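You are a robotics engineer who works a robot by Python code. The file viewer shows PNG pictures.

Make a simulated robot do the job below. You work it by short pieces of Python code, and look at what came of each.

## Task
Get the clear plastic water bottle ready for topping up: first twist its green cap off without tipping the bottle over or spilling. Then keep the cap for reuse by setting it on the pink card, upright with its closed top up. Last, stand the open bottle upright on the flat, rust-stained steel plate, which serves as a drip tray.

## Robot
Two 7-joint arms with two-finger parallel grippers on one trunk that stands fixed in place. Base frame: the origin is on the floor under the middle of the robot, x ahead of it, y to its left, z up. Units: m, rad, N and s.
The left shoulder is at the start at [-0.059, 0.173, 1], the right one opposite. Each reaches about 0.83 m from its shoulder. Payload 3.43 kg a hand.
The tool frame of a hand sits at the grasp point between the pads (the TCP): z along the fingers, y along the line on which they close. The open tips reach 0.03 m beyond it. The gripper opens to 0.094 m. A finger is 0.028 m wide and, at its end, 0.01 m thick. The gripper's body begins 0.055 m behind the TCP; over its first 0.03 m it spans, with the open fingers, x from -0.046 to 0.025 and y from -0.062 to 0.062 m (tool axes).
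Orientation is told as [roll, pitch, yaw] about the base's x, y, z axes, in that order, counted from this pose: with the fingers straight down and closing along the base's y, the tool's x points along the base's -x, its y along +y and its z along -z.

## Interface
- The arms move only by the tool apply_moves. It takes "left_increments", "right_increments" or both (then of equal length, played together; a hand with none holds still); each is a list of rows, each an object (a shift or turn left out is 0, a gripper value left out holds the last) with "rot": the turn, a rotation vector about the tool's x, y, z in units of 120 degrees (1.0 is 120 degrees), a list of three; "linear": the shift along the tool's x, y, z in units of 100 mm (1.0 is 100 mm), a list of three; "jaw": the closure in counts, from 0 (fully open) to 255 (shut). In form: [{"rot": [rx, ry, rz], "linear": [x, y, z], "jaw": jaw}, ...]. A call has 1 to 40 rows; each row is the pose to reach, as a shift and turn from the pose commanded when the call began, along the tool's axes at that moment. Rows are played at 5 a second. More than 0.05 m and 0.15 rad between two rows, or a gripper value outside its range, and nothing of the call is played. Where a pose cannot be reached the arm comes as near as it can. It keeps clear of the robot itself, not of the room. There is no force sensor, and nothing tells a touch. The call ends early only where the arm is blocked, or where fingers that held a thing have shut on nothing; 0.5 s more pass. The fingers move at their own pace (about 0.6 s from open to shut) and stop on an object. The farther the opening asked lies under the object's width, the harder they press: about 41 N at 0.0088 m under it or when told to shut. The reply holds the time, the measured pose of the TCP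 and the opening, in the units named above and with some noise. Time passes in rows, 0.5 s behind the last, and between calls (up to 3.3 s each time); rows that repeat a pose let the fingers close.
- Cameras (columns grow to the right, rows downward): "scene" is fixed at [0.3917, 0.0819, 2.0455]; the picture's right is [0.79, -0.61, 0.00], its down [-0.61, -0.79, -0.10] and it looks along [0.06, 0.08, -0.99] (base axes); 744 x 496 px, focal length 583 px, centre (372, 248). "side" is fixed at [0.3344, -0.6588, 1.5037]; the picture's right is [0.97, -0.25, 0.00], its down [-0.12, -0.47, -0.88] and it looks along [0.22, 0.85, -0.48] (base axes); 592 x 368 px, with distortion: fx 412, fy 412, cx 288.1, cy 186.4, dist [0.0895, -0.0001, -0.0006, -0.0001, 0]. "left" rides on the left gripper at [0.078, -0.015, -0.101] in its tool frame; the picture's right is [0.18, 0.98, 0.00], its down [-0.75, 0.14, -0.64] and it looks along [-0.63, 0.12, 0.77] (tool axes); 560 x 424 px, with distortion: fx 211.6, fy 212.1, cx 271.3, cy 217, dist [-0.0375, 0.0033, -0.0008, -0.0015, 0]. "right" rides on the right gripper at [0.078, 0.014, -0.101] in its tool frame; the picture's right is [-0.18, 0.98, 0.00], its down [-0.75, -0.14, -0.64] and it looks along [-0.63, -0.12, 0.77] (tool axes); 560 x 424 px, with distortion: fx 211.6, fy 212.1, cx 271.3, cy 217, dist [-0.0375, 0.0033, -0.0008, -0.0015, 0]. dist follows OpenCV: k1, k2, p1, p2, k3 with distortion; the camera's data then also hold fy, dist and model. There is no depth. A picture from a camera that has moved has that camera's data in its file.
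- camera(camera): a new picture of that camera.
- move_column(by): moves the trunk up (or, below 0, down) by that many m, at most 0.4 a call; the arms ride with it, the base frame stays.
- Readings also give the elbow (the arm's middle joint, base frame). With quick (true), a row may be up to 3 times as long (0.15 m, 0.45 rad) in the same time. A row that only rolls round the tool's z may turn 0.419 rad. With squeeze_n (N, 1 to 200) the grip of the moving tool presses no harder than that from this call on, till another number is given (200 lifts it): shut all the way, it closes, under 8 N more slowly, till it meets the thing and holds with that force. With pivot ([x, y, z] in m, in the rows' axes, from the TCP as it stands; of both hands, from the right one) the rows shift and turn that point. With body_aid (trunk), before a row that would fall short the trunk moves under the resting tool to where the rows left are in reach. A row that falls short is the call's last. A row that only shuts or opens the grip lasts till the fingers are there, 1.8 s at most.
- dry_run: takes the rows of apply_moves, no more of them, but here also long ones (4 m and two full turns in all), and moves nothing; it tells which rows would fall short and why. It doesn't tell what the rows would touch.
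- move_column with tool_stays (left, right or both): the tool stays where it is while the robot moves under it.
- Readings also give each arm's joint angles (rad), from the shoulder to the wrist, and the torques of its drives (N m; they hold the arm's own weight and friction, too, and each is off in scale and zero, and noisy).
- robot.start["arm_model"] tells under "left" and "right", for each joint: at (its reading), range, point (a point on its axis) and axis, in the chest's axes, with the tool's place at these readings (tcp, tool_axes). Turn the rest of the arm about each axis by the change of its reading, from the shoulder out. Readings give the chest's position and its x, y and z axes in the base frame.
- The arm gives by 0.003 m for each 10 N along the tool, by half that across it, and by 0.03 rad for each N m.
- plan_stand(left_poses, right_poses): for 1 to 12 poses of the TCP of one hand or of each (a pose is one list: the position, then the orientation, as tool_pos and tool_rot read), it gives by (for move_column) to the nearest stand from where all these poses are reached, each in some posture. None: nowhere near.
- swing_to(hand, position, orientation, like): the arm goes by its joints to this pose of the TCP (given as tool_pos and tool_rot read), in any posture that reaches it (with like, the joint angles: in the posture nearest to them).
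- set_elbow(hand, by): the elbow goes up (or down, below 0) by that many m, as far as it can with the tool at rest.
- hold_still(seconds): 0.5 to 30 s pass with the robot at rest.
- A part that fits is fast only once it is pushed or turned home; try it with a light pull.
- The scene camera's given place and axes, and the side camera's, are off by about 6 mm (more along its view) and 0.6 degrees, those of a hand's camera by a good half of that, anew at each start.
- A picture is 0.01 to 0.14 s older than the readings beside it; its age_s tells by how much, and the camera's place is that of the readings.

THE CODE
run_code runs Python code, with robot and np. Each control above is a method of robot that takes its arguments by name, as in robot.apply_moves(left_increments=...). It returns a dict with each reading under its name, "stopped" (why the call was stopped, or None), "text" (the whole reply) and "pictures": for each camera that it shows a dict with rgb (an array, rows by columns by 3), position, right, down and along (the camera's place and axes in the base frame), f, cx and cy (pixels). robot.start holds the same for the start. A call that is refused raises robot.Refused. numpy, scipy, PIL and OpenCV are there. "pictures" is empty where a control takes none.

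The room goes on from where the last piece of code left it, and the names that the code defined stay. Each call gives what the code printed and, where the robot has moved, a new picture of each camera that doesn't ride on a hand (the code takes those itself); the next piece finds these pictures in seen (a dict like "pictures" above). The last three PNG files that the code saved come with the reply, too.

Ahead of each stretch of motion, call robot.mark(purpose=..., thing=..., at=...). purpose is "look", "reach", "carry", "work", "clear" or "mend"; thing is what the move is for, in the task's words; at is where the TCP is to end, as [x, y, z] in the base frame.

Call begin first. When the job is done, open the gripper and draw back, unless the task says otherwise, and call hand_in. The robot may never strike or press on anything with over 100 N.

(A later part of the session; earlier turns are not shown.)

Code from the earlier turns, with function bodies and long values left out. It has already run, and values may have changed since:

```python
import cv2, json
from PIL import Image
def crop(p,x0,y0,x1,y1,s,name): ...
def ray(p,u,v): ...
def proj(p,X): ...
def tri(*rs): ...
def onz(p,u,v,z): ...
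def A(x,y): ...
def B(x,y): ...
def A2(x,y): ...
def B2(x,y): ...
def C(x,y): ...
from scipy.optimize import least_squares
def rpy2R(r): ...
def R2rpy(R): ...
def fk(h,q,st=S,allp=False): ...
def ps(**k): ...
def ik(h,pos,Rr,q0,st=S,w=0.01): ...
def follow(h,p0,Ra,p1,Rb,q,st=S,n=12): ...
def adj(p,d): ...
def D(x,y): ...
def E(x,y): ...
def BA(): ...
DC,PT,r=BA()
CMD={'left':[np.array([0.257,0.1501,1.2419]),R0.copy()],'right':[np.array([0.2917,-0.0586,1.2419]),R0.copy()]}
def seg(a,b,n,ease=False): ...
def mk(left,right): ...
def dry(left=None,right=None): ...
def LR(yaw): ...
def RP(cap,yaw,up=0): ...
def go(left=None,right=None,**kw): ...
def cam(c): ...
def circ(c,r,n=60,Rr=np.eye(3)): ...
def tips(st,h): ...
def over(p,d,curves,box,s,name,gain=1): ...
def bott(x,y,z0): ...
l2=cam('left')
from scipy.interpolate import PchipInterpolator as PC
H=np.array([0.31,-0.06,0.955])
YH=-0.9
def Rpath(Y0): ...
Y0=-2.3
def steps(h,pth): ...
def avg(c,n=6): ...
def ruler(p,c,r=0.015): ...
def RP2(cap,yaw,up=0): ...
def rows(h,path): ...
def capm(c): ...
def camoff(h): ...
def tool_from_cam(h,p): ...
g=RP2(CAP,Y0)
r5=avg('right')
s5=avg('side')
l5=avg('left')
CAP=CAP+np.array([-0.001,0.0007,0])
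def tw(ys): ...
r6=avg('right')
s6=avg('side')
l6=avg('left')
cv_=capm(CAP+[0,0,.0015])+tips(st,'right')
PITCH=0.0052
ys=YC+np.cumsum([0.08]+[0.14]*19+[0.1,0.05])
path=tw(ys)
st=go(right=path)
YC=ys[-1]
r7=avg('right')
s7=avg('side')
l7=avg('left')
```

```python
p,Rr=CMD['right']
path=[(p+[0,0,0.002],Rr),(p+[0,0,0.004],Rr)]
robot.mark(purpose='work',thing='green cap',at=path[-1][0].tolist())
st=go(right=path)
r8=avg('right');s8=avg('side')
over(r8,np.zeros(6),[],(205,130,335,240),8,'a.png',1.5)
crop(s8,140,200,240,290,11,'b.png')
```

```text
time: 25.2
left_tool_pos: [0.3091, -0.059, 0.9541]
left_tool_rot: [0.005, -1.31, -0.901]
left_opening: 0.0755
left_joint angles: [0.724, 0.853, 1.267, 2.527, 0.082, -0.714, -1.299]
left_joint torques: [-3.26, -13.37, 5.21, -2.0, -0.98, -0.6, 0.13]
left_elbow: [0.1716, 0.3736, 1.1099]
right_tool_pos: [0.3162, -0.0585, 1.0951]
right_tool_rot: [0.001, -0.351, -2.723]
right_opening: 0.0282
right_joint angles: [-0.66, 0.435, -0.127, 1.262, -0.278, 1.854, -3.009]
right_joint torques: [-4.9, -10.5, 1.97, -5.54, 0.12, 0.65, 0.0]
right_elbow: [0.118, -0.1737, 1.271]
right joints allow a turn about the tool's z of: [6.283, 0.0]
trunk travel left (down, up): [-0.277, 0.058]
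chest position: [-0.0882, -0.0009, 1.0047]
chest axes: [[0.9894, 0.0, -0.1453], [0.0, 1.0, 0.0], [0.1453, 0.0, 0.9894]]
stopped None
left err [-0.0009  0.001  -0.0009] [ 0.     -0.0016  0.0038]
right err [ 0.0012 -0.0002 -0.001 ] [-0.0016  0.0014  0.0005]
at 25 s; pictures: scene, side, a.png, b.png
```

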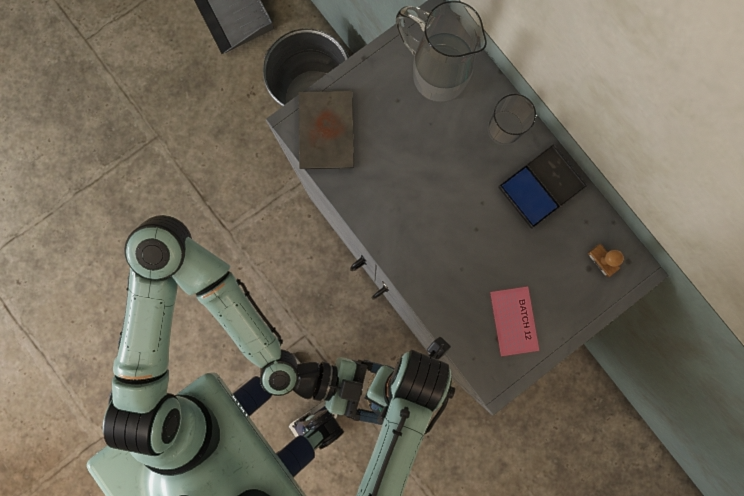

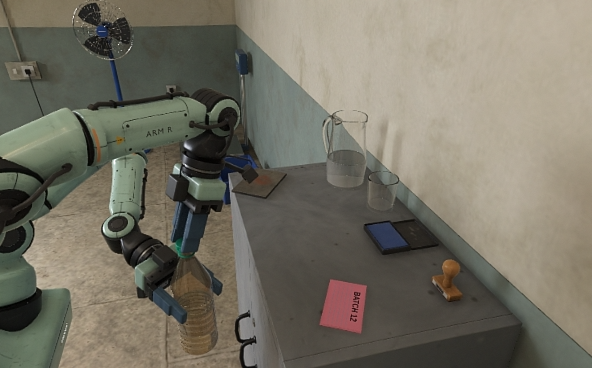

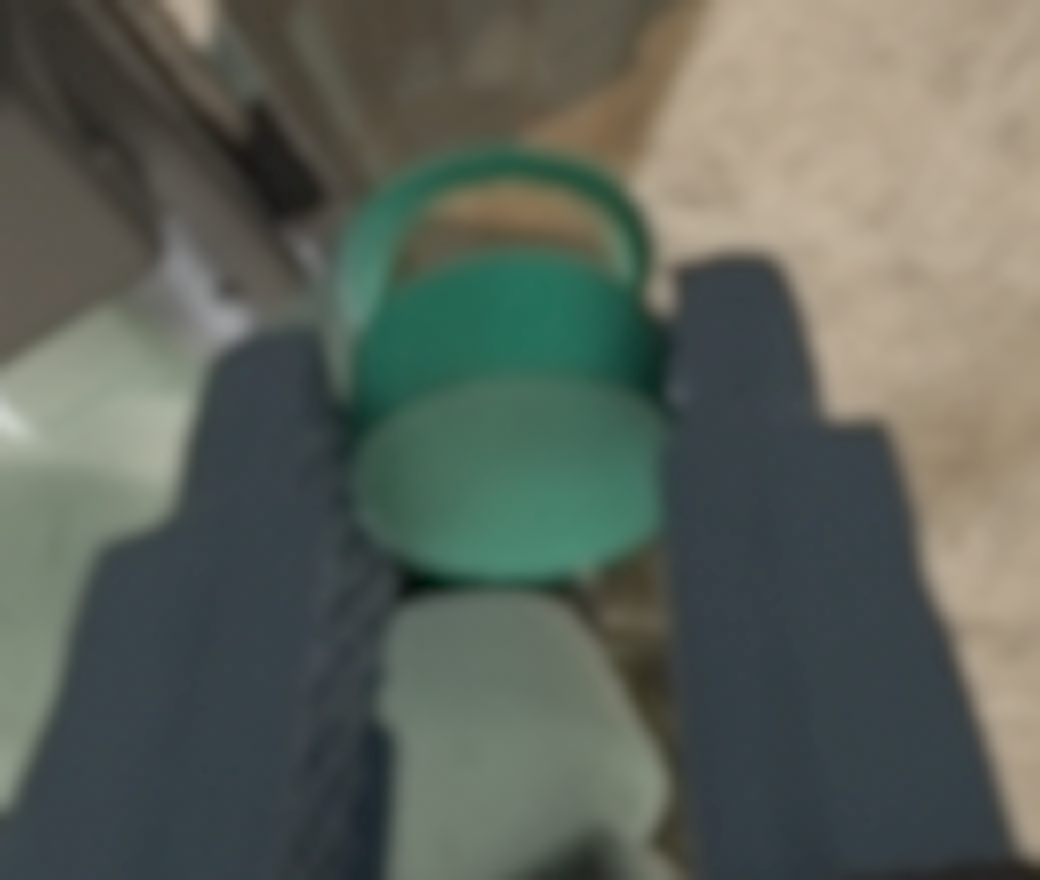

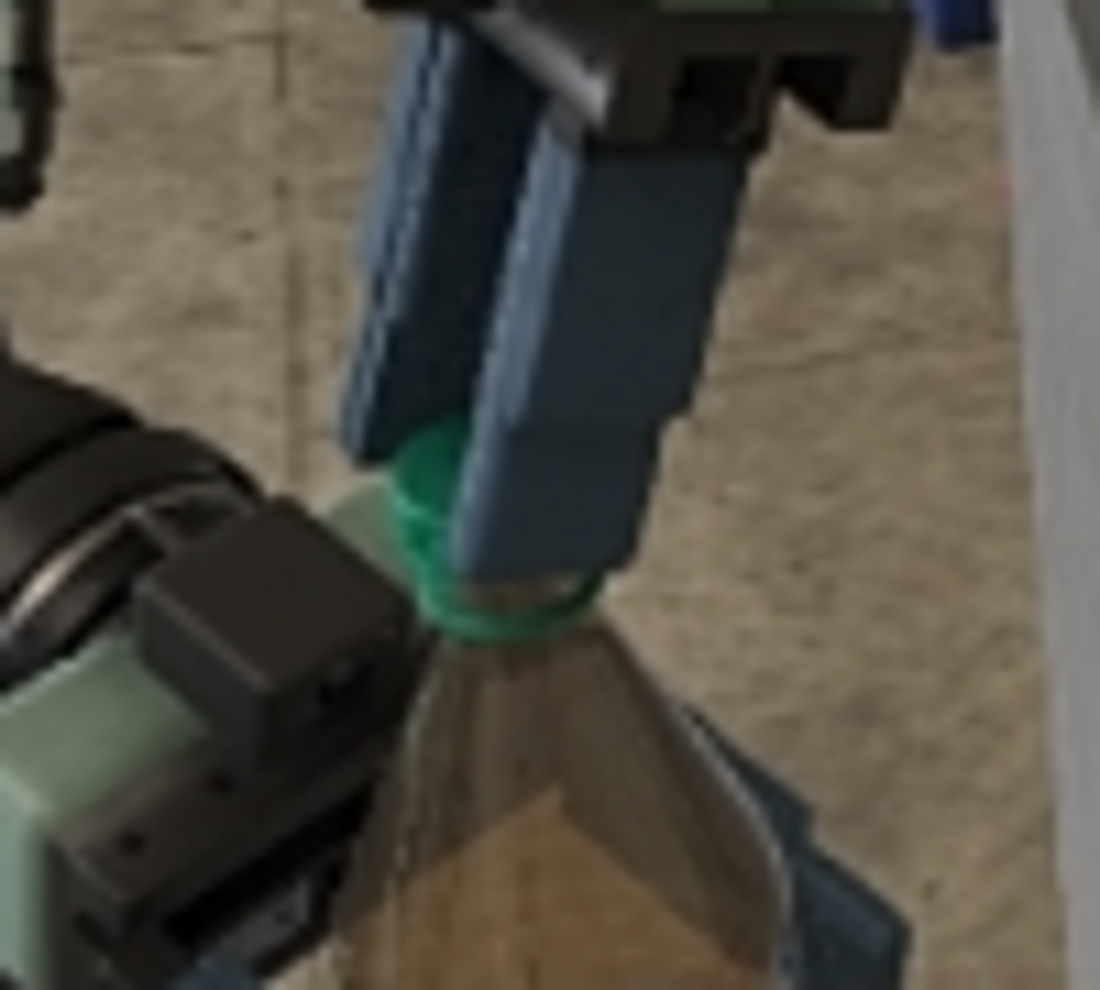

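```python
n=32;ts=np.arange(1,n+1)
up0=PITCH*(YC-Y0)/2/np.pi+0.004
c0=CAP+[0,0,up0]
CARD=np.array([0.585,-0.112]);YK=0.1
sy=np.cumsum([0,0,0,0.4,0.8]+[1]*23+[0.8,0.4,0,0]);sy=sy/sy[-1]
sx=PC([0,3,10,18,27,31,32],[0,0,0.06,0.35,0.88,1,1])(ts)
zz=PC([0,3,8,18,28,32],[c0[2],c0[2]+0.02,c0[2]+0.02,1.06,0.972,0.945])(ts)
Rp=[RP2(np.r_[c0[:2]+(CARD-c0[:2])*a,z],YC+(YK-YC)*b) for a,b,z in zip(sx,sy,zz)]
PL=np.mean([PT[k] for k in('p1','p2','p3','p4')],0);print(PL)
lx=PC([0,3,12,20,30,32],[H[0],H[0],0.325,0.37,PL[0]-0.008,PL[0]+0.001])(ts)
ly=PC([0,3,6,12,20,28,32],[H[1],H[1],-0.03,0.11,0.29,0.405,PL[1]+0.001])(ts)
lz=PC([0,10,20,32],[H[2],H[2],1.05,1.05])(ts)
lw=PC([0,3,6,20,32],[YH,YH,YH+0.06,-0.1,0.25])(ts)
Lp=[(np.array([x,y,z]),LR(w)) for x,y,z,w in zip(lx,ly,lz,lw)]
print(steps('left',Lp),steps('right',Rp))
print(dry(Lp+[(Lp[-1][0]-[0,0,.03],Lp[-1][1])],Rp+[RP2(np.r_[CARD,0.917],YK)]))
for h,pth in(('left',Lp),('right',Rp)):
    q=np.array(st[h+'_joint angles'])
    for i,w in enumerate(pth):
        q,ep,er=ik(h,w[0],w[1],q,st)
        if i%3==1: print(h,i,w[0],q.round(2),round(ep,4),fk(h,q,st,True)[2][3])
```

```text
[0.5283 0.421  0.9089]
(np.float64(0.02833236447434255), 0.06351942086235686) (np.float64(0.020588033417382627), 0.13622047244094548)
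left hand would fall short: row 7, 8, 9, 10, 11, 12, 13, 14, 15, 16, 17, 18, 19, 20 (row 7: joint 4 at its end (1 is at the shoulder); short by 0.015 m and 0.035 rad; another posture of the arm reaches the last pose; with body_aid the robot looks for a place from which the rows are in reach)
left 1 [ 0.31  -0.06   0.955] [ 0.73  0.85  1.27  2.52  0.08 -0.7  -1.3 ] 0.0 [0.1682 0.3752 1.1132]
left 4 [ 0.311  -0.0437  0.955 ] [ 0.79  0.83  1.3   2.55  0.08 -0.71 -1.29] 0.0 [0.1569 0.386  1.1152]
left 7 [0.3155 0.008  0.955 ] [ 1.01  0.8   1.39  2.57  0.04 -0.62 -1.26] 0.008 [0.1156 0.418  1.1212]
left 10 [0.3224 0.0856 0.9577] [ 1.35  0.76  1.53  2.57 -0.03 -0.49 -1.19] 0.0152 [0.0457 0.4499 1.1322]
left 13 [0.3319 0.1573 0.9884] [ 1.7   0.66  1.79  2.57 -0.02 -0.45 -1.04] 0.0127 [-0.0234  0.4433  1.1753]
left 16 [0.3482 0.2286 1.0295] [ 2.02  0.61  2.05  2.54  0.11 -0.46 -1.02] 0.0 [-0.0746  0.4244  1.204 ]
left 19 [0.37 0.29 1.05] [ 2.11  0.58  2.09  2.41  0.18 -0.41 -1.02] 0.0 [-0.0846  0.4131  1.2162]
left 22 [0.4104 0.3426 1.05  ] [ 1.97  0.52  1.9   2.24  0.17 -0.4  -1.  ] 0.0 [-0.0551  0.4137  1.2171]
left 25 [0.4662 0.3867 1.05  ] [ 1.67  0.47  1.59  2.    0.22 -0.39 -1.01] 0.0 [-0.0057  0.4111  1.2136]
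left 28 [0.5118 0.411  1.05  ] [ 1.37  0.47  1.31  1.81  0.35 -0.4  -1.09] 0.0 [0.0372 0.4047 1.2056]
left 31 [0.5293 0.422  1.05  ] [ 1.23  0.47  1.19  1.73  0.44 -0.44 -1.14] 0.0 [0.0558 0.3991 1.2022]
right 1 [ 0.315  -0.0583  1.113 ] [-0.65  0.44 -0.09  1.19 -0.29  1.92 -3.  ] 0.0 [ 0.1193 -0.1753  1.2716]
right 4 [ 0.3171 -0.0597  1.1161] [-0.64  0.44 -0.12  1.17 -0.23  1.92 -2.87] 0.0 [ 0.1203 -0.1775  1.2709]
right 7 [ 0.325  -0.0641  1.1161] [-0.62  0.42 -0.19  1.17 -0.11  1.87 -2.54] 0.0 [ 0.1187 -0.1868  1.2717]
right 10 [ 0.3361 -0.0692  1.1116] [-0.61  0.38 -0.26  1.21 -0.    1.77 -2.21] 0.0 [ 0.1117 -0.1988  1.2753]
right 13 [ 0.3605 -0.0762  1.1001] [-0.6   0.36 -0.33  1.24  0.07  1.63 -1.9 ] 0.0 [ 0.1096 -0.2061  1.2758]
right 16 [ 0.394  -0.084   1.0852] [-0.59  0.37 -0.4   1.26  0.12  1.47 -1.59] 0.0 [ 0.1125 -0.2072  1.2739]
right 19 [ 0.4333 -0.0918  1.0667] [-0.6   0.41 -0.48  1.26  0.15  1.3  -1.27] 0.0 [ 0.1213 -0.2006  1.269 ]
right 22 [ 0.4854 -0.1006  1.039 ] [-0.59  0.52 -0.57  1.19  0.2   1.17 -0.94] 0.0 [ 0.1462 -0.1813  1.2518]
right 25 [ 0.5332 -0.1075  1.0091] [-0.59  0.68 -0.67  1.07  0.23  1.07 -0.57] 0.0 [ 0.1743 -0.1547  1.2253]
right 28 [ 0.5663 -0.1111  0.9847] [-0.59  0.83 -0.78  0.94  0.26  1.06 -0.18] 0.0 [ 0.1978 -0.1281  1.1936]
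right 31 [ 0.5776 -0.1127  0.965 ] [-0.56  0.89 -0.79  0.89  0.28  1.04 -0.13] 0.0 [ 0.2087 -0.1247  1.1772]
at 25 s; pictures: scene, side
```

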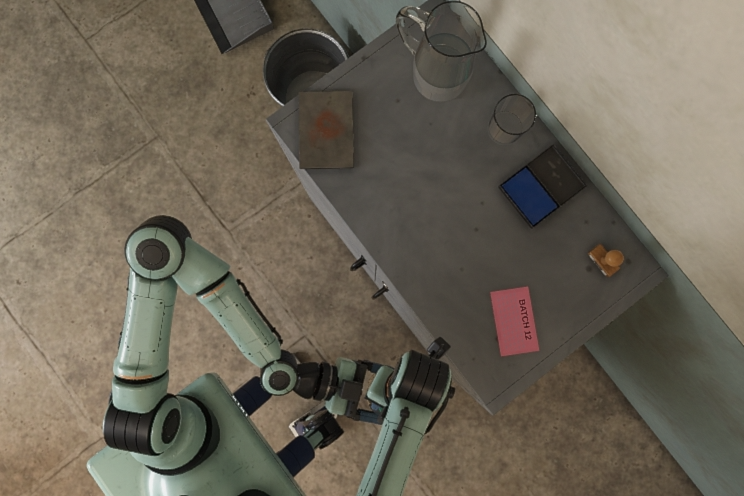

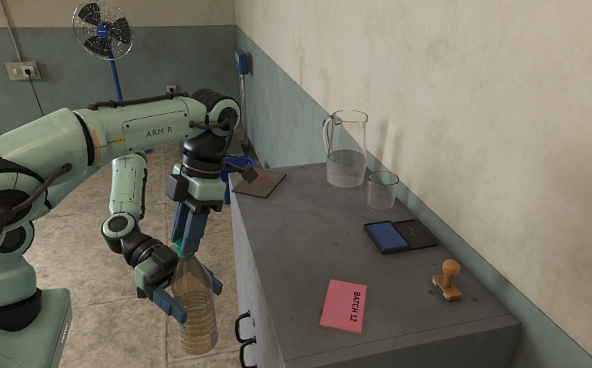

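```python
lx=PC([0,3,6,11,17,22,29,32],[H[0],H[0],0.328,0.368,0.392,0.44,PL[0]-0.012,PL[0]+0.001])(ts)
ly=PC([0,3,6,12,20,28,32],[H[1],H[1],-0.035,0.10,0.28,0.40,PL[1]+0.001])(ts)
lz=PC([0,7,17,32],[H[2],H[2],1.05,1.05])(ts)
lw=PC([0,4,9,20,29,32],[YH,YH,YH+0.08,-0.3,0.13,0.18])(ts)
Lp=[(np.array([x,y,z]),LR(w)) for x,y,z,w in zip(lx,ly,lz,lw)]
print(steps('left',Lp),steps('right',Rp))
d=dry(Lp+[(Lp[-1][0]-[0,0,.03],Lp[-1][1])],Rp+[RP2(np.r_[CARD,0.917],YK)]);print(d)
q=np.array(st['left_joint angles']);Q=[]
for w in Lp:
    q,ep,er=ik('left',w[0],w[1],q,st);Q.append(q)
print(np.array(Q)[:,3].round(2),np.array(Q)[:,5].round(2))
if 'every row' in d:
    robot.mark(purpose='carry',thing='green cap',at=Rp[-1][0].tolist())
    st=go(left=Lp,right=Rp)
    r9=avg('right');s9=avg('side');c9=avg('scene');l9=avg('left')
    card=np.array([PT[k] for k in('c1','c2','c3','c4','c1')]);plate=np.array([PT[k] for k in('p1','p2','p3','p4','p1')])
    cv_=[card,plate,circ(np.r_[CARD,0.9057],.015)]+tips(st,'right')+tips(st,'left')
    over(r9,np.zeros(6),cv_[:1]+cv_[2:5],(100,0,450,280),3,'a.png',1.3)
    over(s9,DC['side'],cv_,(290,230,400,345),9,'b.png',1.3)
    over(c9,DC['scene'],cv_+bott(*Lp[-1][0][:2],Lp[-1][0][2]-.115),(240,70,380,200),7,'c.png',1.3)
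```

```text
(np.float64(0.029616831741388887), 0.05579635749900722) (np.float64(0.020588033417382627), 0.13622047244094548)
every row is in reach
[2.52 2.52 2.52 2.52 2.5  2.49 2.48 2.47 2.45 2.43 2.41 2.39 2.38 2.36
 2.34 2.32 2.29 2.27 2.23 2.19 2.15 2.11 2.06 2.01 1.96 1.91 1.86 1.82
 1.79 1.76 1.73 1.72] [-0.7  -0.7  -0.7  -0.68 -0.64 -0.61 -0.57 -0.52 -0.45 -0.37 -0.31 -0.26
 -0.22 -0.19 -0.17 -0.15 -0.15 -0.15 -0.16 -0.17 -0.19 -0.21 -0.23 -0.26
 -0.28 -0.3  -0.32 -0.34 -0.35 -0.35 -0.36 -0.36]
time: 32.0
left_tool_pos: [0.5308, 0.4201, 1.049]
left_tool_rot: [-0.013, -1.308, 0.194]
left_opening: 0.0755
left_joint angles: [1.264, 0.494, 1.216, 1.721, 0.367, -0.361, -1.119]
left_joint torques: [-3.55, -21.88, 4.83, -4.9, -0.43, -0.72, 0.0]
left_elbow: [0.0505, 0.407, 1.1968]
right_tool_pos: [0.5786, -0.1134, 0.964]
right_tool_rot: [-0.001, -0.348, 0.104]
right_opening: 0.0282
right_joint angles: [-0.55, 0.888, -0.773, 0.885, 0.271, 1.045, -0.131]
right_joint torques: [-5.98, -15.39, -0.76, -6.23, 0.03, -0.53, -0.1]
right_elbow: [0.2106, -0.1267, 1.1766]
left joints allow a turn about the tool's z of: [5.236, -5.934]
right joints allow a turn about the tool's z of: [3.316, -3.142]
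trunk travel left (down, up): [-0.277, 0.058]
chest position: [-0.0881, -0.0007, 1.0046]
chest axes: [[0.9894, 0.0, -0.1455], [0.0, 1.0, -0.0003], [0.1455, 0.0003, 0.9894]]
stopped None
left err [ 0.0015 -0.0019 -0.001 ] [-0.0035  0.0004  0.0014]
right err [ 0.001  -0.0007 -0.001 ] [-0.001   0.001   0.0037]
at 32 s; pictures: scene, side, a.png, b.png, c.png
```

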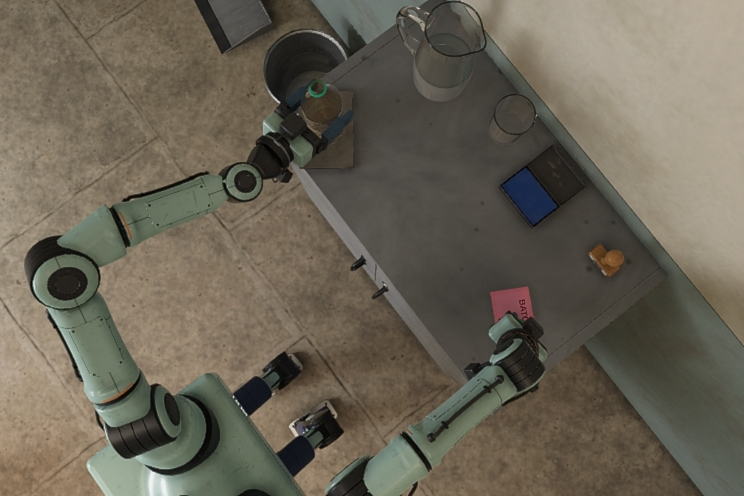

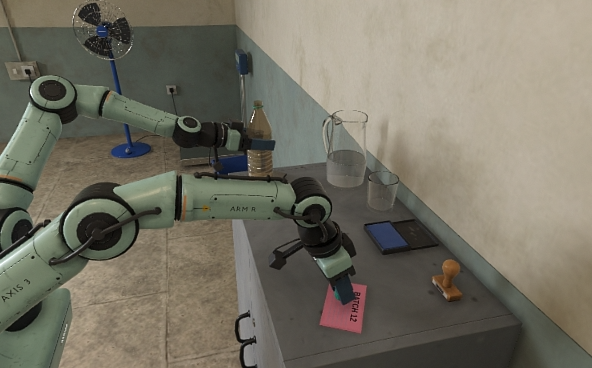

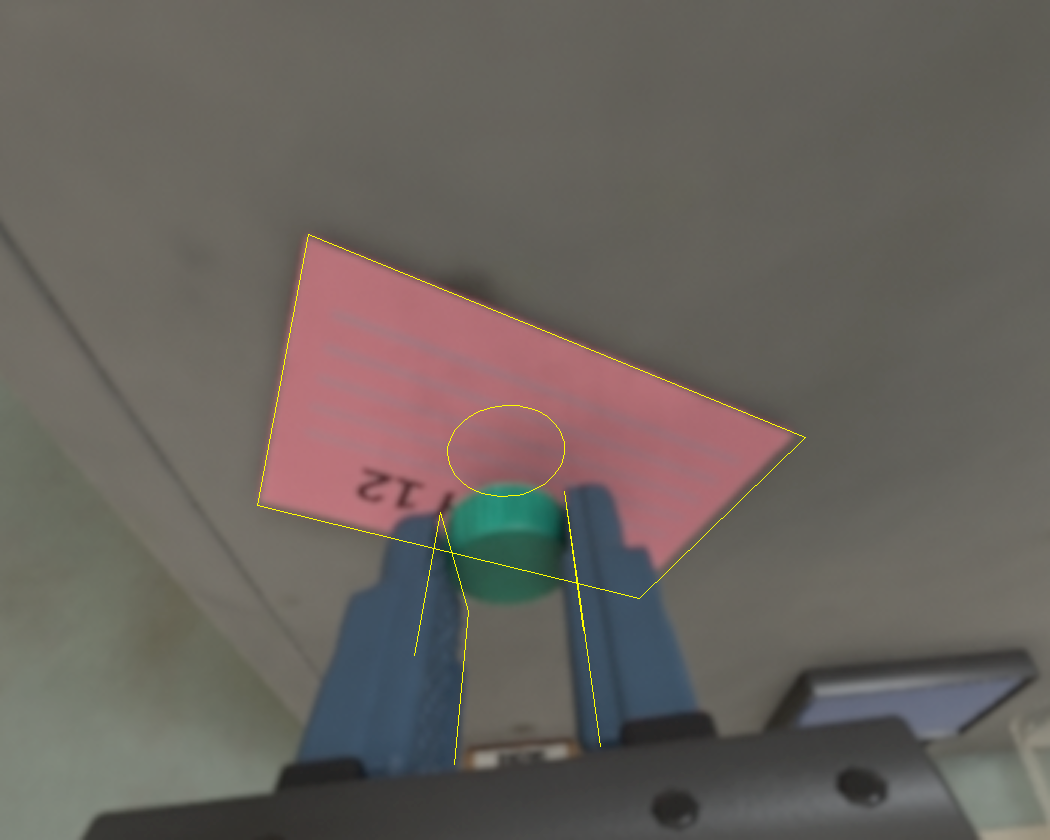

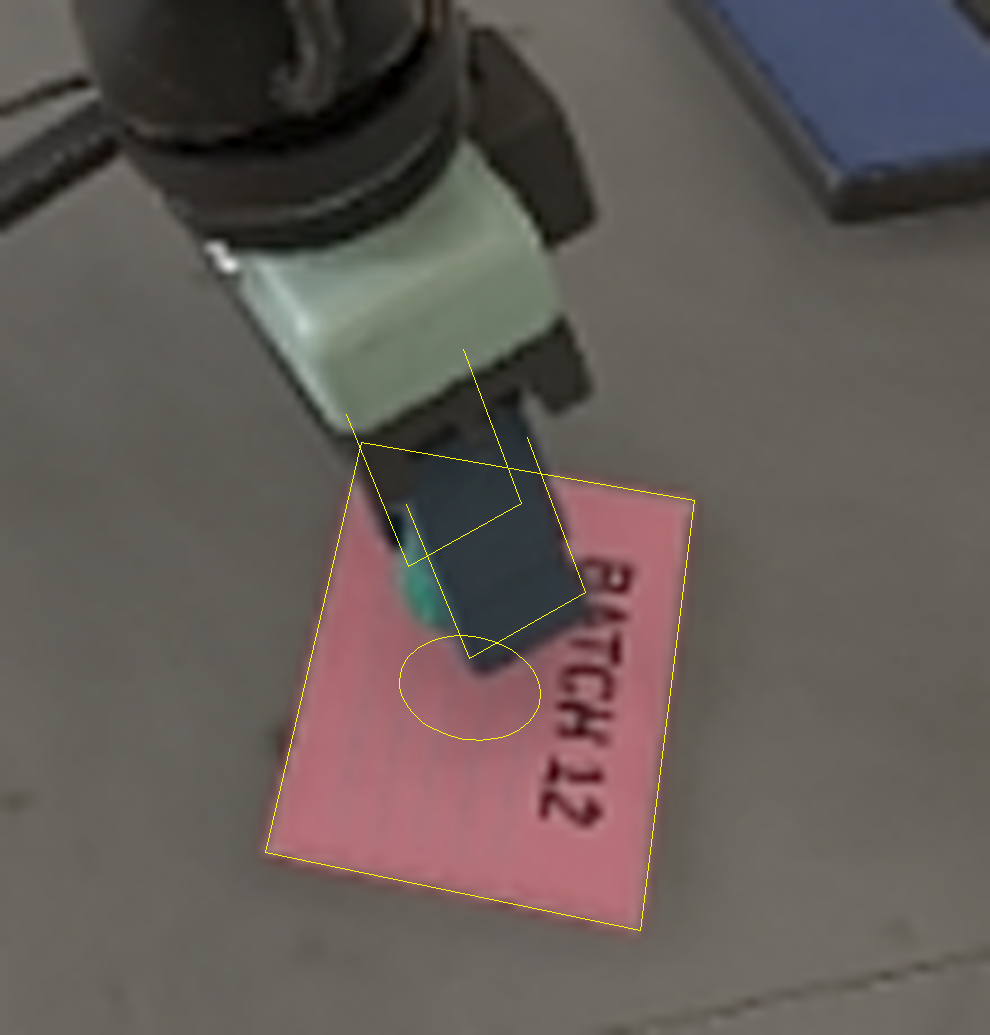

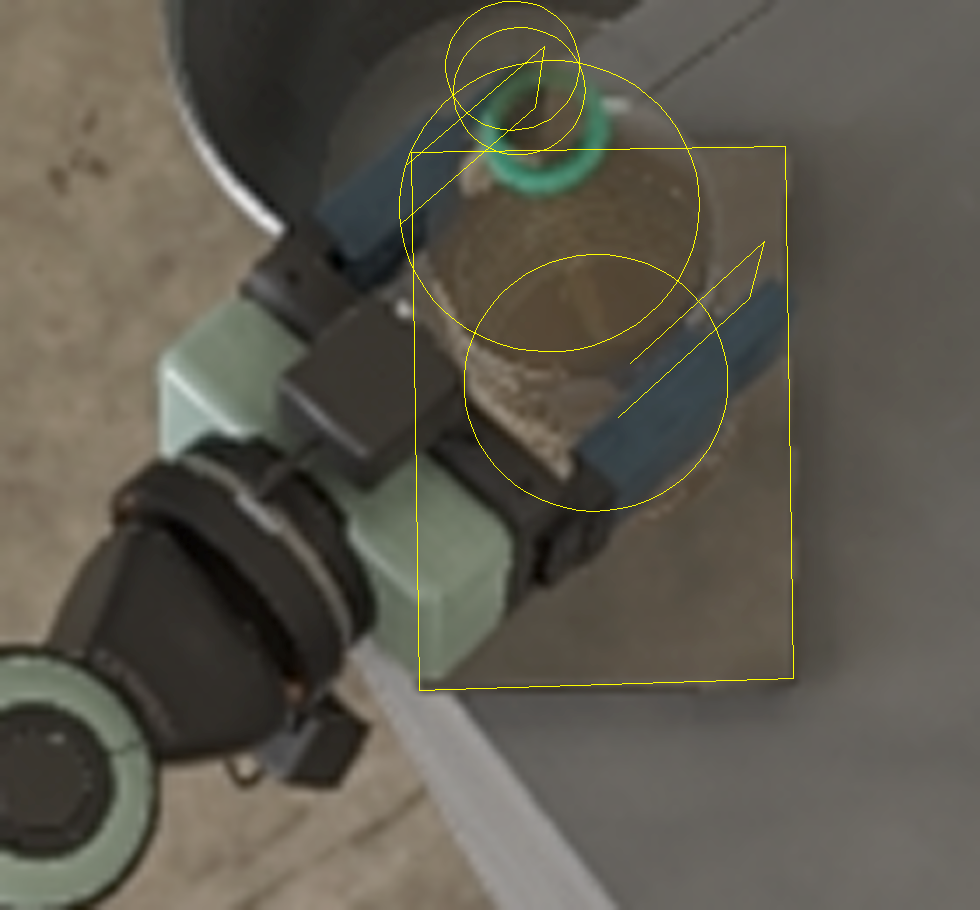

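```python
path=[RP2(np.r_[CARD,z],YK) for z in(0.936,0.927,0.921,0.9185,0.917)]
robot.mark(purpose='carry',thing='green cap',at=path[-1][0].tolist())
st=go(right=path)
r10=avg('right');s10=avg('side')
cv_=[card,circ(np.r_[CARD,0.9057],.015)]+tips(st,'right')
over(r10,np.zeros(6),cv_,(140,50,420,260),4,'a.png',1.3)
over(s10,DC['side'],[],(305,265,385,345),12,'b.png',1.3)
over(s10,DC['side'],[plate]+tips(st,'left')+bott(*st['left_tool_pos'][:2],st['left_tool_pos'][2]-.115),(200,85,310,205),8,'c.png',1.3)
```

```text
time: 33.4
left_tool_pos: [0.5308, 0.4199, 1.0492]
left_tool_rot: [-0.012, -1.308, 0.195]
left_opening: 0.0755
left_joint angles: [1.264, 0.494, 1.216, 1.721, 0.367, -0.363, -1.119]
left_joint torques: [-3.12, -20.96, 5.04, -4.79, -0.48, -0.68, 0.01]
left_elbow: [0.0536, 0.4063, 1.1988]
right_tool_pos: [0.5785, -0.1139, 0.9356]
right_tool_rot: [0.001, -0.349, 0.096]
right_opening: 0.0282
right_joint angles: [-0.543, 0.906, -0.761, 0.944, 0.276, 0.969, -0.134]
right_joint torques: [-5.75, -15.31, -1.15, -6.31, 0.05, -0.54, -0.09]
right_elbow: [0.2136, -0.1253, 1.17]
right joints allow a turn about the tool's z of: [3.491, -3.142]
trunk travel left (down, up): [-0.277, 0.058]
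chest position: [-0.0881, -0.0007, 1.0046]
chest axes: [[0.9894, 0.0, -0.1454], [0.0, 1.0, -0.0002], [0.1454, 0.0002, 0.9894]]
stopped None
left err [ 0.0015 -0.0021 -0.0008] [-0.0032  0.0004  0.0034]
right err [ 0.0009 -0.0012 -0.0014] [ 0.0009  0.0002 -0.0037]
at 33 s; pictures: scene, side, a.png, b.png, c.png
```

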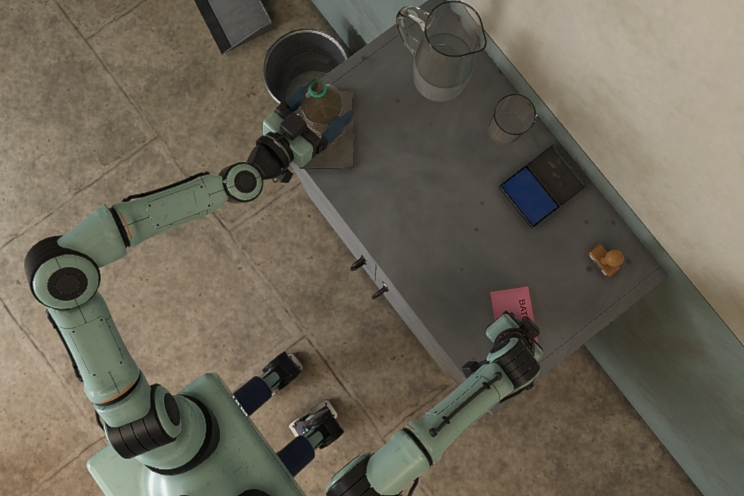

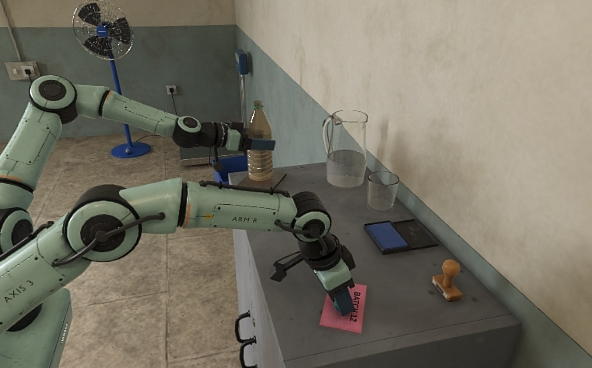

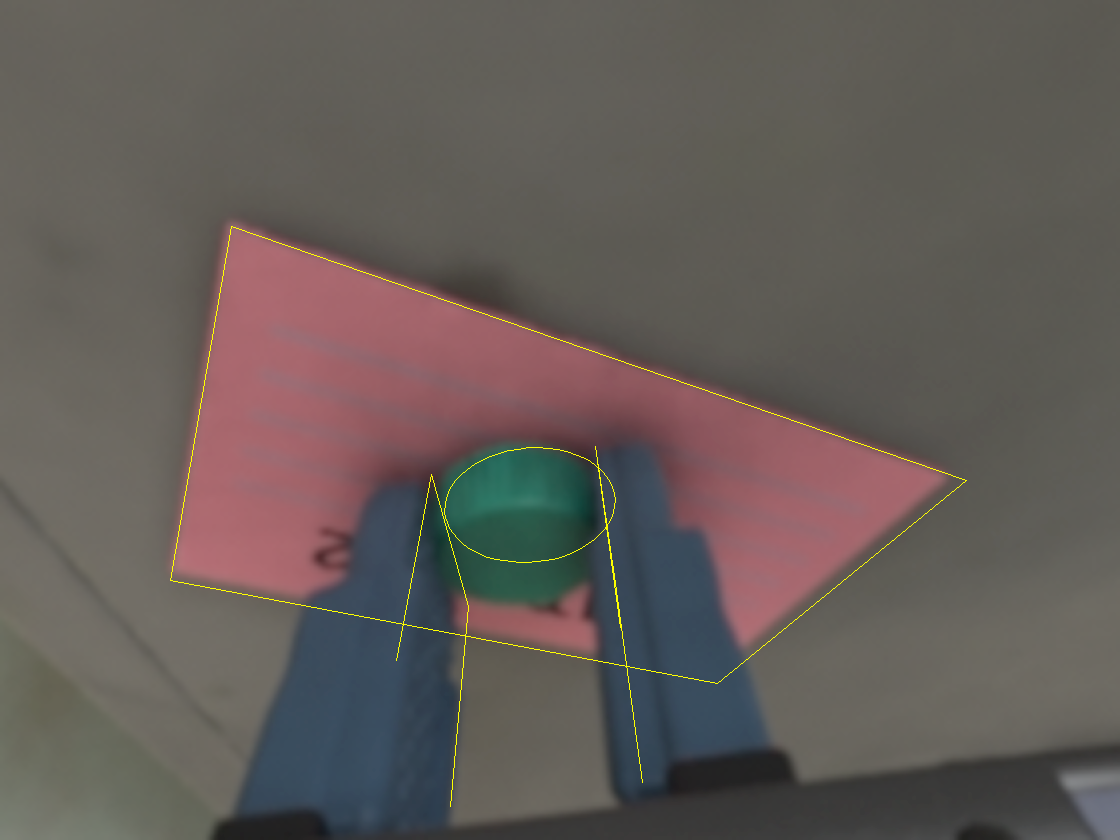

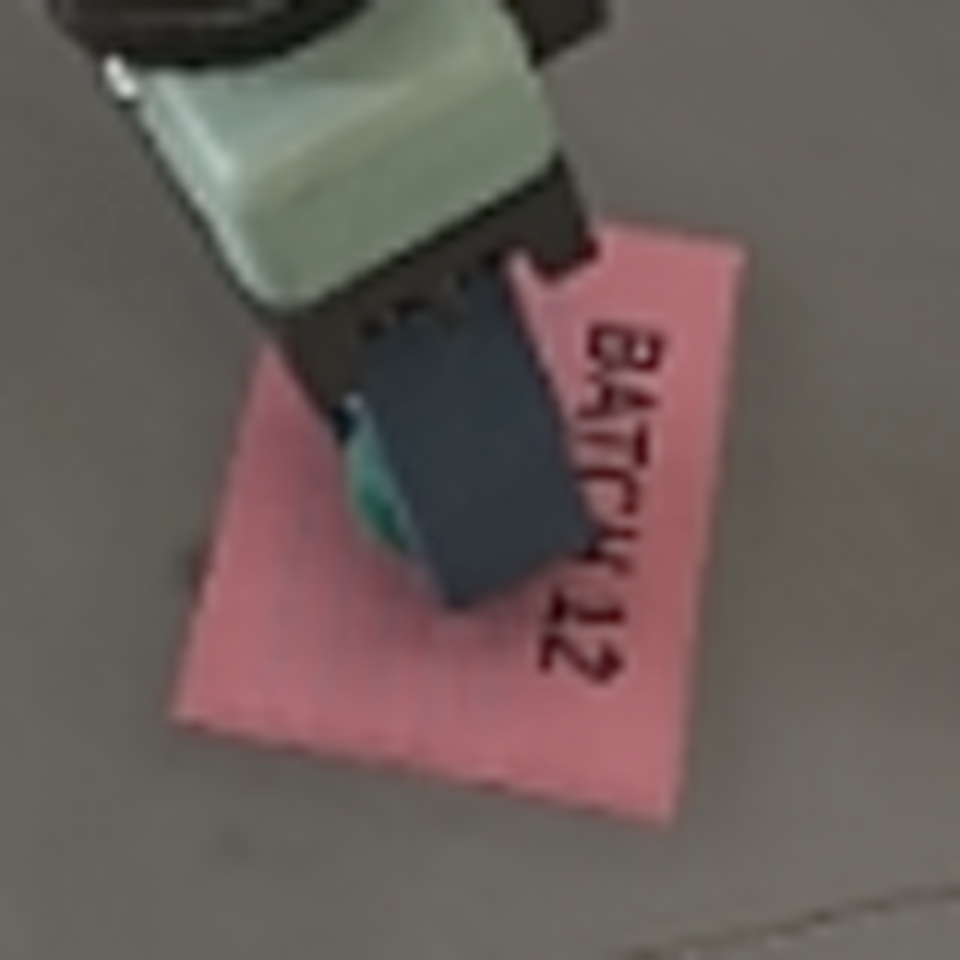

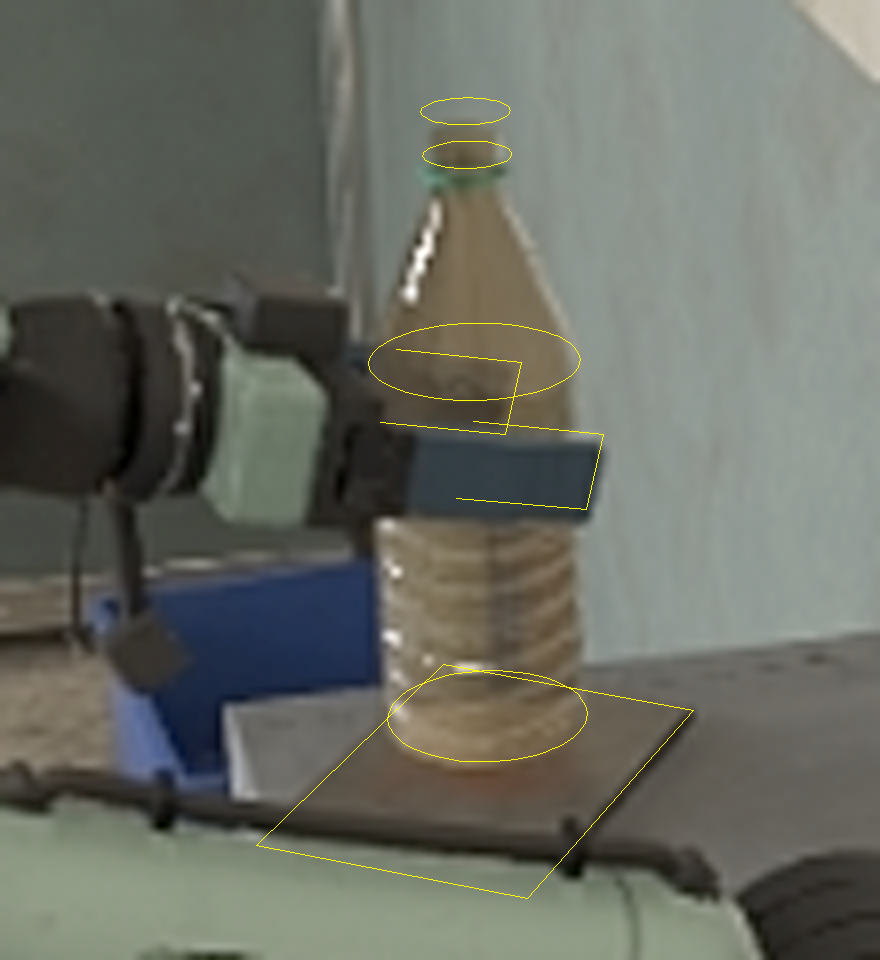

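```python
def cardpts(p):
    im=p['rgb'].astype(float);m=im[...,0]-im[...,1]
    up=cv2.resize(m,None,fx=4,fy=4,interpolation=cv2.INTER_CUBIC)
    thr=(np.median(m[m>35])+3)/2
    cs,_=cv2.findContours((up>thr).astype(np.uint8),cv2.RETR_EXTERNAL,cv2.CHAIN_APPROX_NONE)
    return (np.vstack([c[:,0] for c in cs if len(c)>100])+.5)/4-.5
def cardfit(p,z=0.905):
    uv=cardpts(p)[::4];W=np.array([onz(p,*u,z) for u in uv])[:,:2]
    L=[]
    for a,b in zip(card[:-1,:2],card[1:,:2]):
        t=(b-a)/np.linalg.norm(b-a);nn=np.array([-t[1],t[0]]);s=(W-a)@t;e=(W-a)@nn
        k=(abs(e)<.006)&(s>.006)&(s<np.linalg.norm(b-a)-.006)
        r=least_squares(lambda x:x[0]+x[1]*s[k]-e[k],[np.median(e[k]),0],loss='cauchy',f_scale=0.0003).x
        L.append((a+nn*r[0],t+nn*r[1]))
    Cc=[]
    for i in range(4):
        (a,u),(b,v)=L[i-1],L[i];Cc.append(a+u*np.linalg.solve(np.stack([u,-v],1),b-a)[0])
    Cc=np.array(Cc);return Cc,np.linalg.norm(Cc-np.roll(Cc,1,0),axis=1)
for z in(0.901,0.903,0.905,0.907):
    for p in(r9,r10):
        Cc,ln=cardfit(p,z);print(z,Cc.mean(0),ln,p['position'])
print([t[:,2] for t in tips(st,'right')])
```

```text
0.901 [ 0.5944 -0.1085] [0.1272 0.0767 0.1271 0.0769] [ 0.4706 -0.1101  1.0319]
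0.901 [ 0.595  -0.1086] [0.1281 0.0771 0.1284 0.0778] [ 0.4704 -0.1099  1.0051]
0.903 [ 0.5925 -0.1085] [0.1252 0.0755 0.1252 0.0758] [ 0.4706 -0.1101  1.0319]
0.903 [ 0.5926 -0.1086] [0.1257 0.0757 0.126  0.0763] [ 0.4704 -0.1099  1.0051]
0.905 [ 0.5906 -0.1086] [0.1232 0.0744 0.1233 0.0746] [ 0.4706 -0.1101  1.0319]
0.905 [ 0.5902 -0.1087] [0.1232 0.0742 0.1235 0.0748] [ 0.4704 -0.1099  1.0051]
0.907 [ 0.5887 -0.1086] [0.1213 0.0732 0.1213 0.0734] [ 0.4706 -0.1101  1.0319]
0.907 [ 0.5878 -0.1087] [0.1207 0.0727 0.1211 0.0733] [ 0.4704 -0.1099  1.0051]
[array([0.9496, 0.9026, 0.9122, 0.9592]), array([0.9496, 0.9026, 0.9122, 0.9592])]
at 33 s; pictures: none, as the robot has not moved
```

```python
g=RP2(np.r_[CARD,0.9155],YK)
Rr=g[1];end=np.array([0.44,-0.19,1.06])
path=[g,(g[0],Rr,140),(g[0]+[-0.002,0,0.012],Rr,140),(g[0]+[-0.008,0,0.035],Rr,130),(g[0]+[-0.028,-0.01,0.062],Rr,90),(g[0]+[-0.058,-0.028,0.086],Rr,50),(g[0]+[-0.092,-0.049,0.105],Rr,10),(g[0]+[-0.122,-0.068,0.118],Rr,0),(end,Rr,0)]
print(dry(right=path),steps('right',path))
robot.mark(purpose='clear',thing='green cap',at=end.tolist())
st=go(right=path)
r11=avg('right');s11=avg('side');c11=avg('scene');l11=avg('left')
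over(s11,DC['side'],[],(305,265,385,345),10,'a.png',1.3)
over(l11,DC['left'],[np.linspace(plate[1],plate[2],20),np.linspace(plate[2],plate[3],20)]+tips(st,'left'),(0,0,560,280),2,'b.png',1.3)
over(s11,DC['side'],[plate]+tips(st,'left')+bott(*st['left_tool_pos'][:2],st['left_tool_pos'][2]-.115),(200,85,310,205),8,'c.png',1.3)
```

```text
every row is in reach (np.float64(0.044249293779675083), 0.0)
time: 35.9
left_tool_pos: [0.5308, 0.4199, 1.0491]
left_tool_rot: [-0.012, -1.308, 0.195]
left_opening: 0.0755
left_joint angles: [1.264, 0.494, 1.216, 1.721, 0.367, -0.361, -1.119]
left_joint torques: [-3.19, -21.68, 4.96, -4.66, -0.49, -0.68, 0.03]
left_elbow: [0.0536, 0.4063, 1.1988]
right_tool_pos: [0.4387, -0.1902, 1.0608]
right_tool_rot: [0.0, -0.353, 0.1]
right_opening: 0.0941
right_joint angles: [-1.026, 0.312, -1.042, 1.531, -0.049, 0.956, -0.098]
right_joint torques: [-3.7, -5.16, 0.61, -6.43, -0.04, -0.36, 0.01]
right_elbow: [0.0735, -0.1982, 1.2943]
right joints allow a turn about the tool's z of: [3.84, -3.142]
trunk travel left (down, up): [-0.277, 0.058]
chest position: [-0.0881, -0.0007, 1.0045]
chest axes: [[0.9894, -0.0001, -0.1455], [0.0, 1.0, -0.0002], [0.1455, 0.0002, 0.9894]]
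stopped None
left err [ 0.0015 -0.0021 -0.0009] [-0.0032  0.0004  0.0034]
right err [-0.0013 -0.0002  0.0008] [ 0.0004 -0.0039  0.    ]
at 36 s; pictures: scene, side, a.png, b.png, c.png
```

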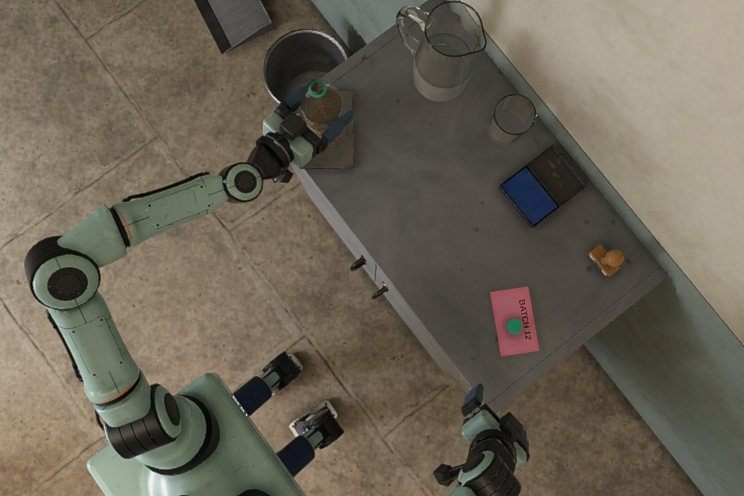

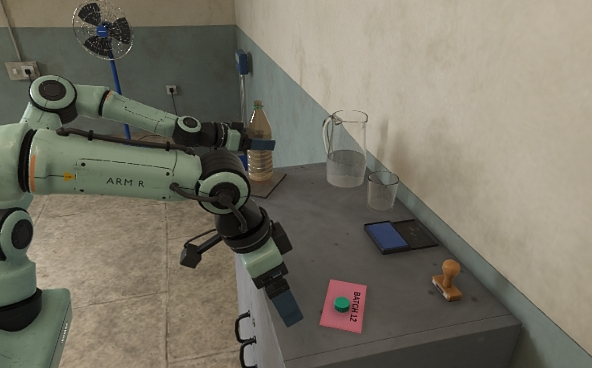

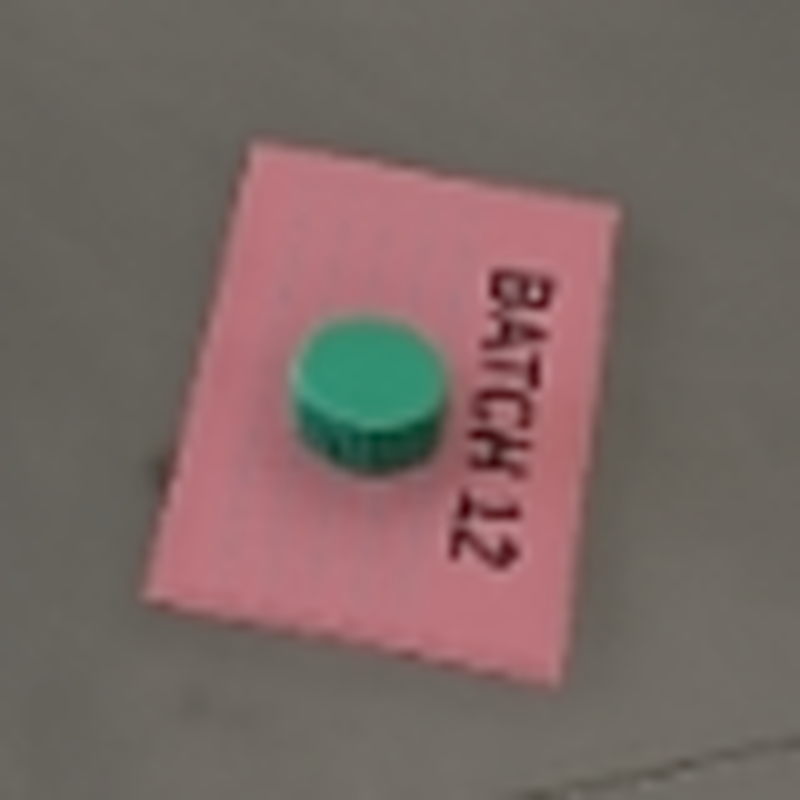

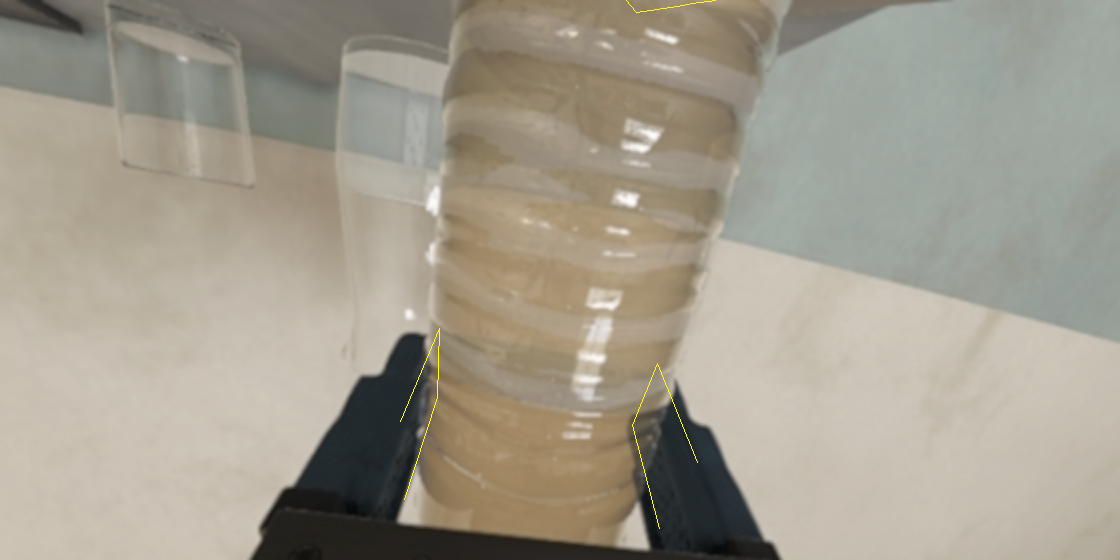

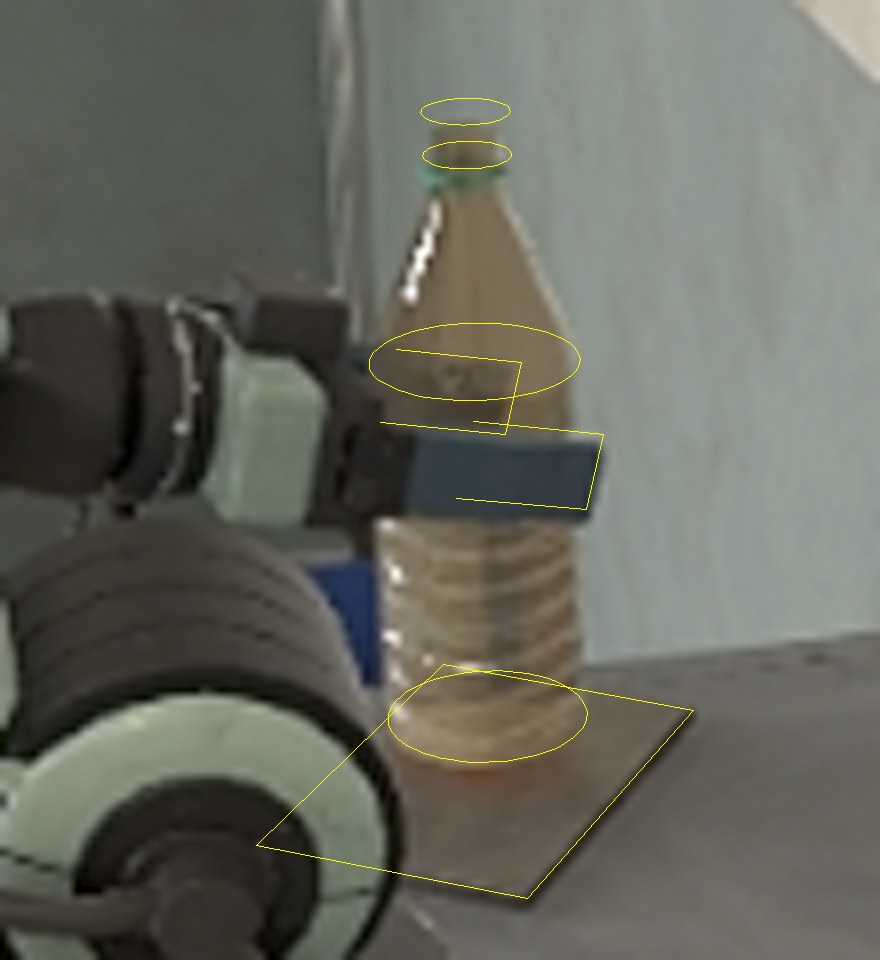

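```python
p,Rl=CMD['left']
xy=p[:2]+[-0.001,0.007]
path=[(np.r_[p[:2]+(xy-p[:2])*a,z],Rl) for a,z in((0.4,1.045),(0.8,1.038),(1,1.032),(1,1.029),(1,1.027),(1,1.0255))]
robot.mark(purpose='carry',thing='open bottle onto the steel plate',at=path[-1][0].tolist())
st=go(left=path)
s12=avg('side');c12=avg('scene');l12=avg('left')
over(c12,DC['scene'],[plate,circ(PL,.037)],(240,70,380,200),7,'a.png',1.3)
Image.fromarray(np.hstack([l2['rgb'][:300,130:500],l12['rgb'][:300,130:500]])).resize((1480,600)).save('b.png')
over(s12,DC['side'],[circ(PL,.037)],(200,85,310,205),8,'c.png',1.3)
```

```text
time: 37.3
left_tool_pos: [0.5287, 0.4303, 1.0281]
left_tool_rot: [0.004, -1.31, 0.18]
left_opening: 0.0755
left_joint angles: [1.278, 0.56, 1.225, 1.726, 0.293, -0.387, -1.114]
left_joint torques: [-1.65, -15.94, 3.45, -2.05, -0.07, 0.03, 0.1]
left_elbow: [0.053, 0.4194, 1.1802]
right_tool_pos: [0.4385, -0.1904, 1.061]
right_tool_rot: [0.0, -0.351, 0.1]
right_opening: 0.0941
right_joint angles: [-1.025, 0.314, -1.042, 1.529, -0.049, 0.956, -0.098]
right_joint torques: [-3.37, -5.45, 0.65, -6.08, 0.05, -0.47, -0.05]
right_elbow: [0.0689, -0.1972, 1.2959]
left joints allow a turn about the tool's z of: [5.236, -5.934]
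trunk travel left (down, up): [-0.277, 0.058]
chest position: [-0.0885, -0.001, 1.0046]
chest axes: [[0.9894, 0.0, -0.145], [0.0, 1.0, 0.0001], [0.145, -0.0001, 0.9894]]
stopped None
left err [0.0004 0.0013 0.0026] [ 0.0012 -0.0008  0.0039]
right err [-0.0015 -0.0004  0.001 ] [ 0.0002 -0.0019 -0.    ]
at 37 s; pictures: scene, side, a.png, b.png, c.png
```

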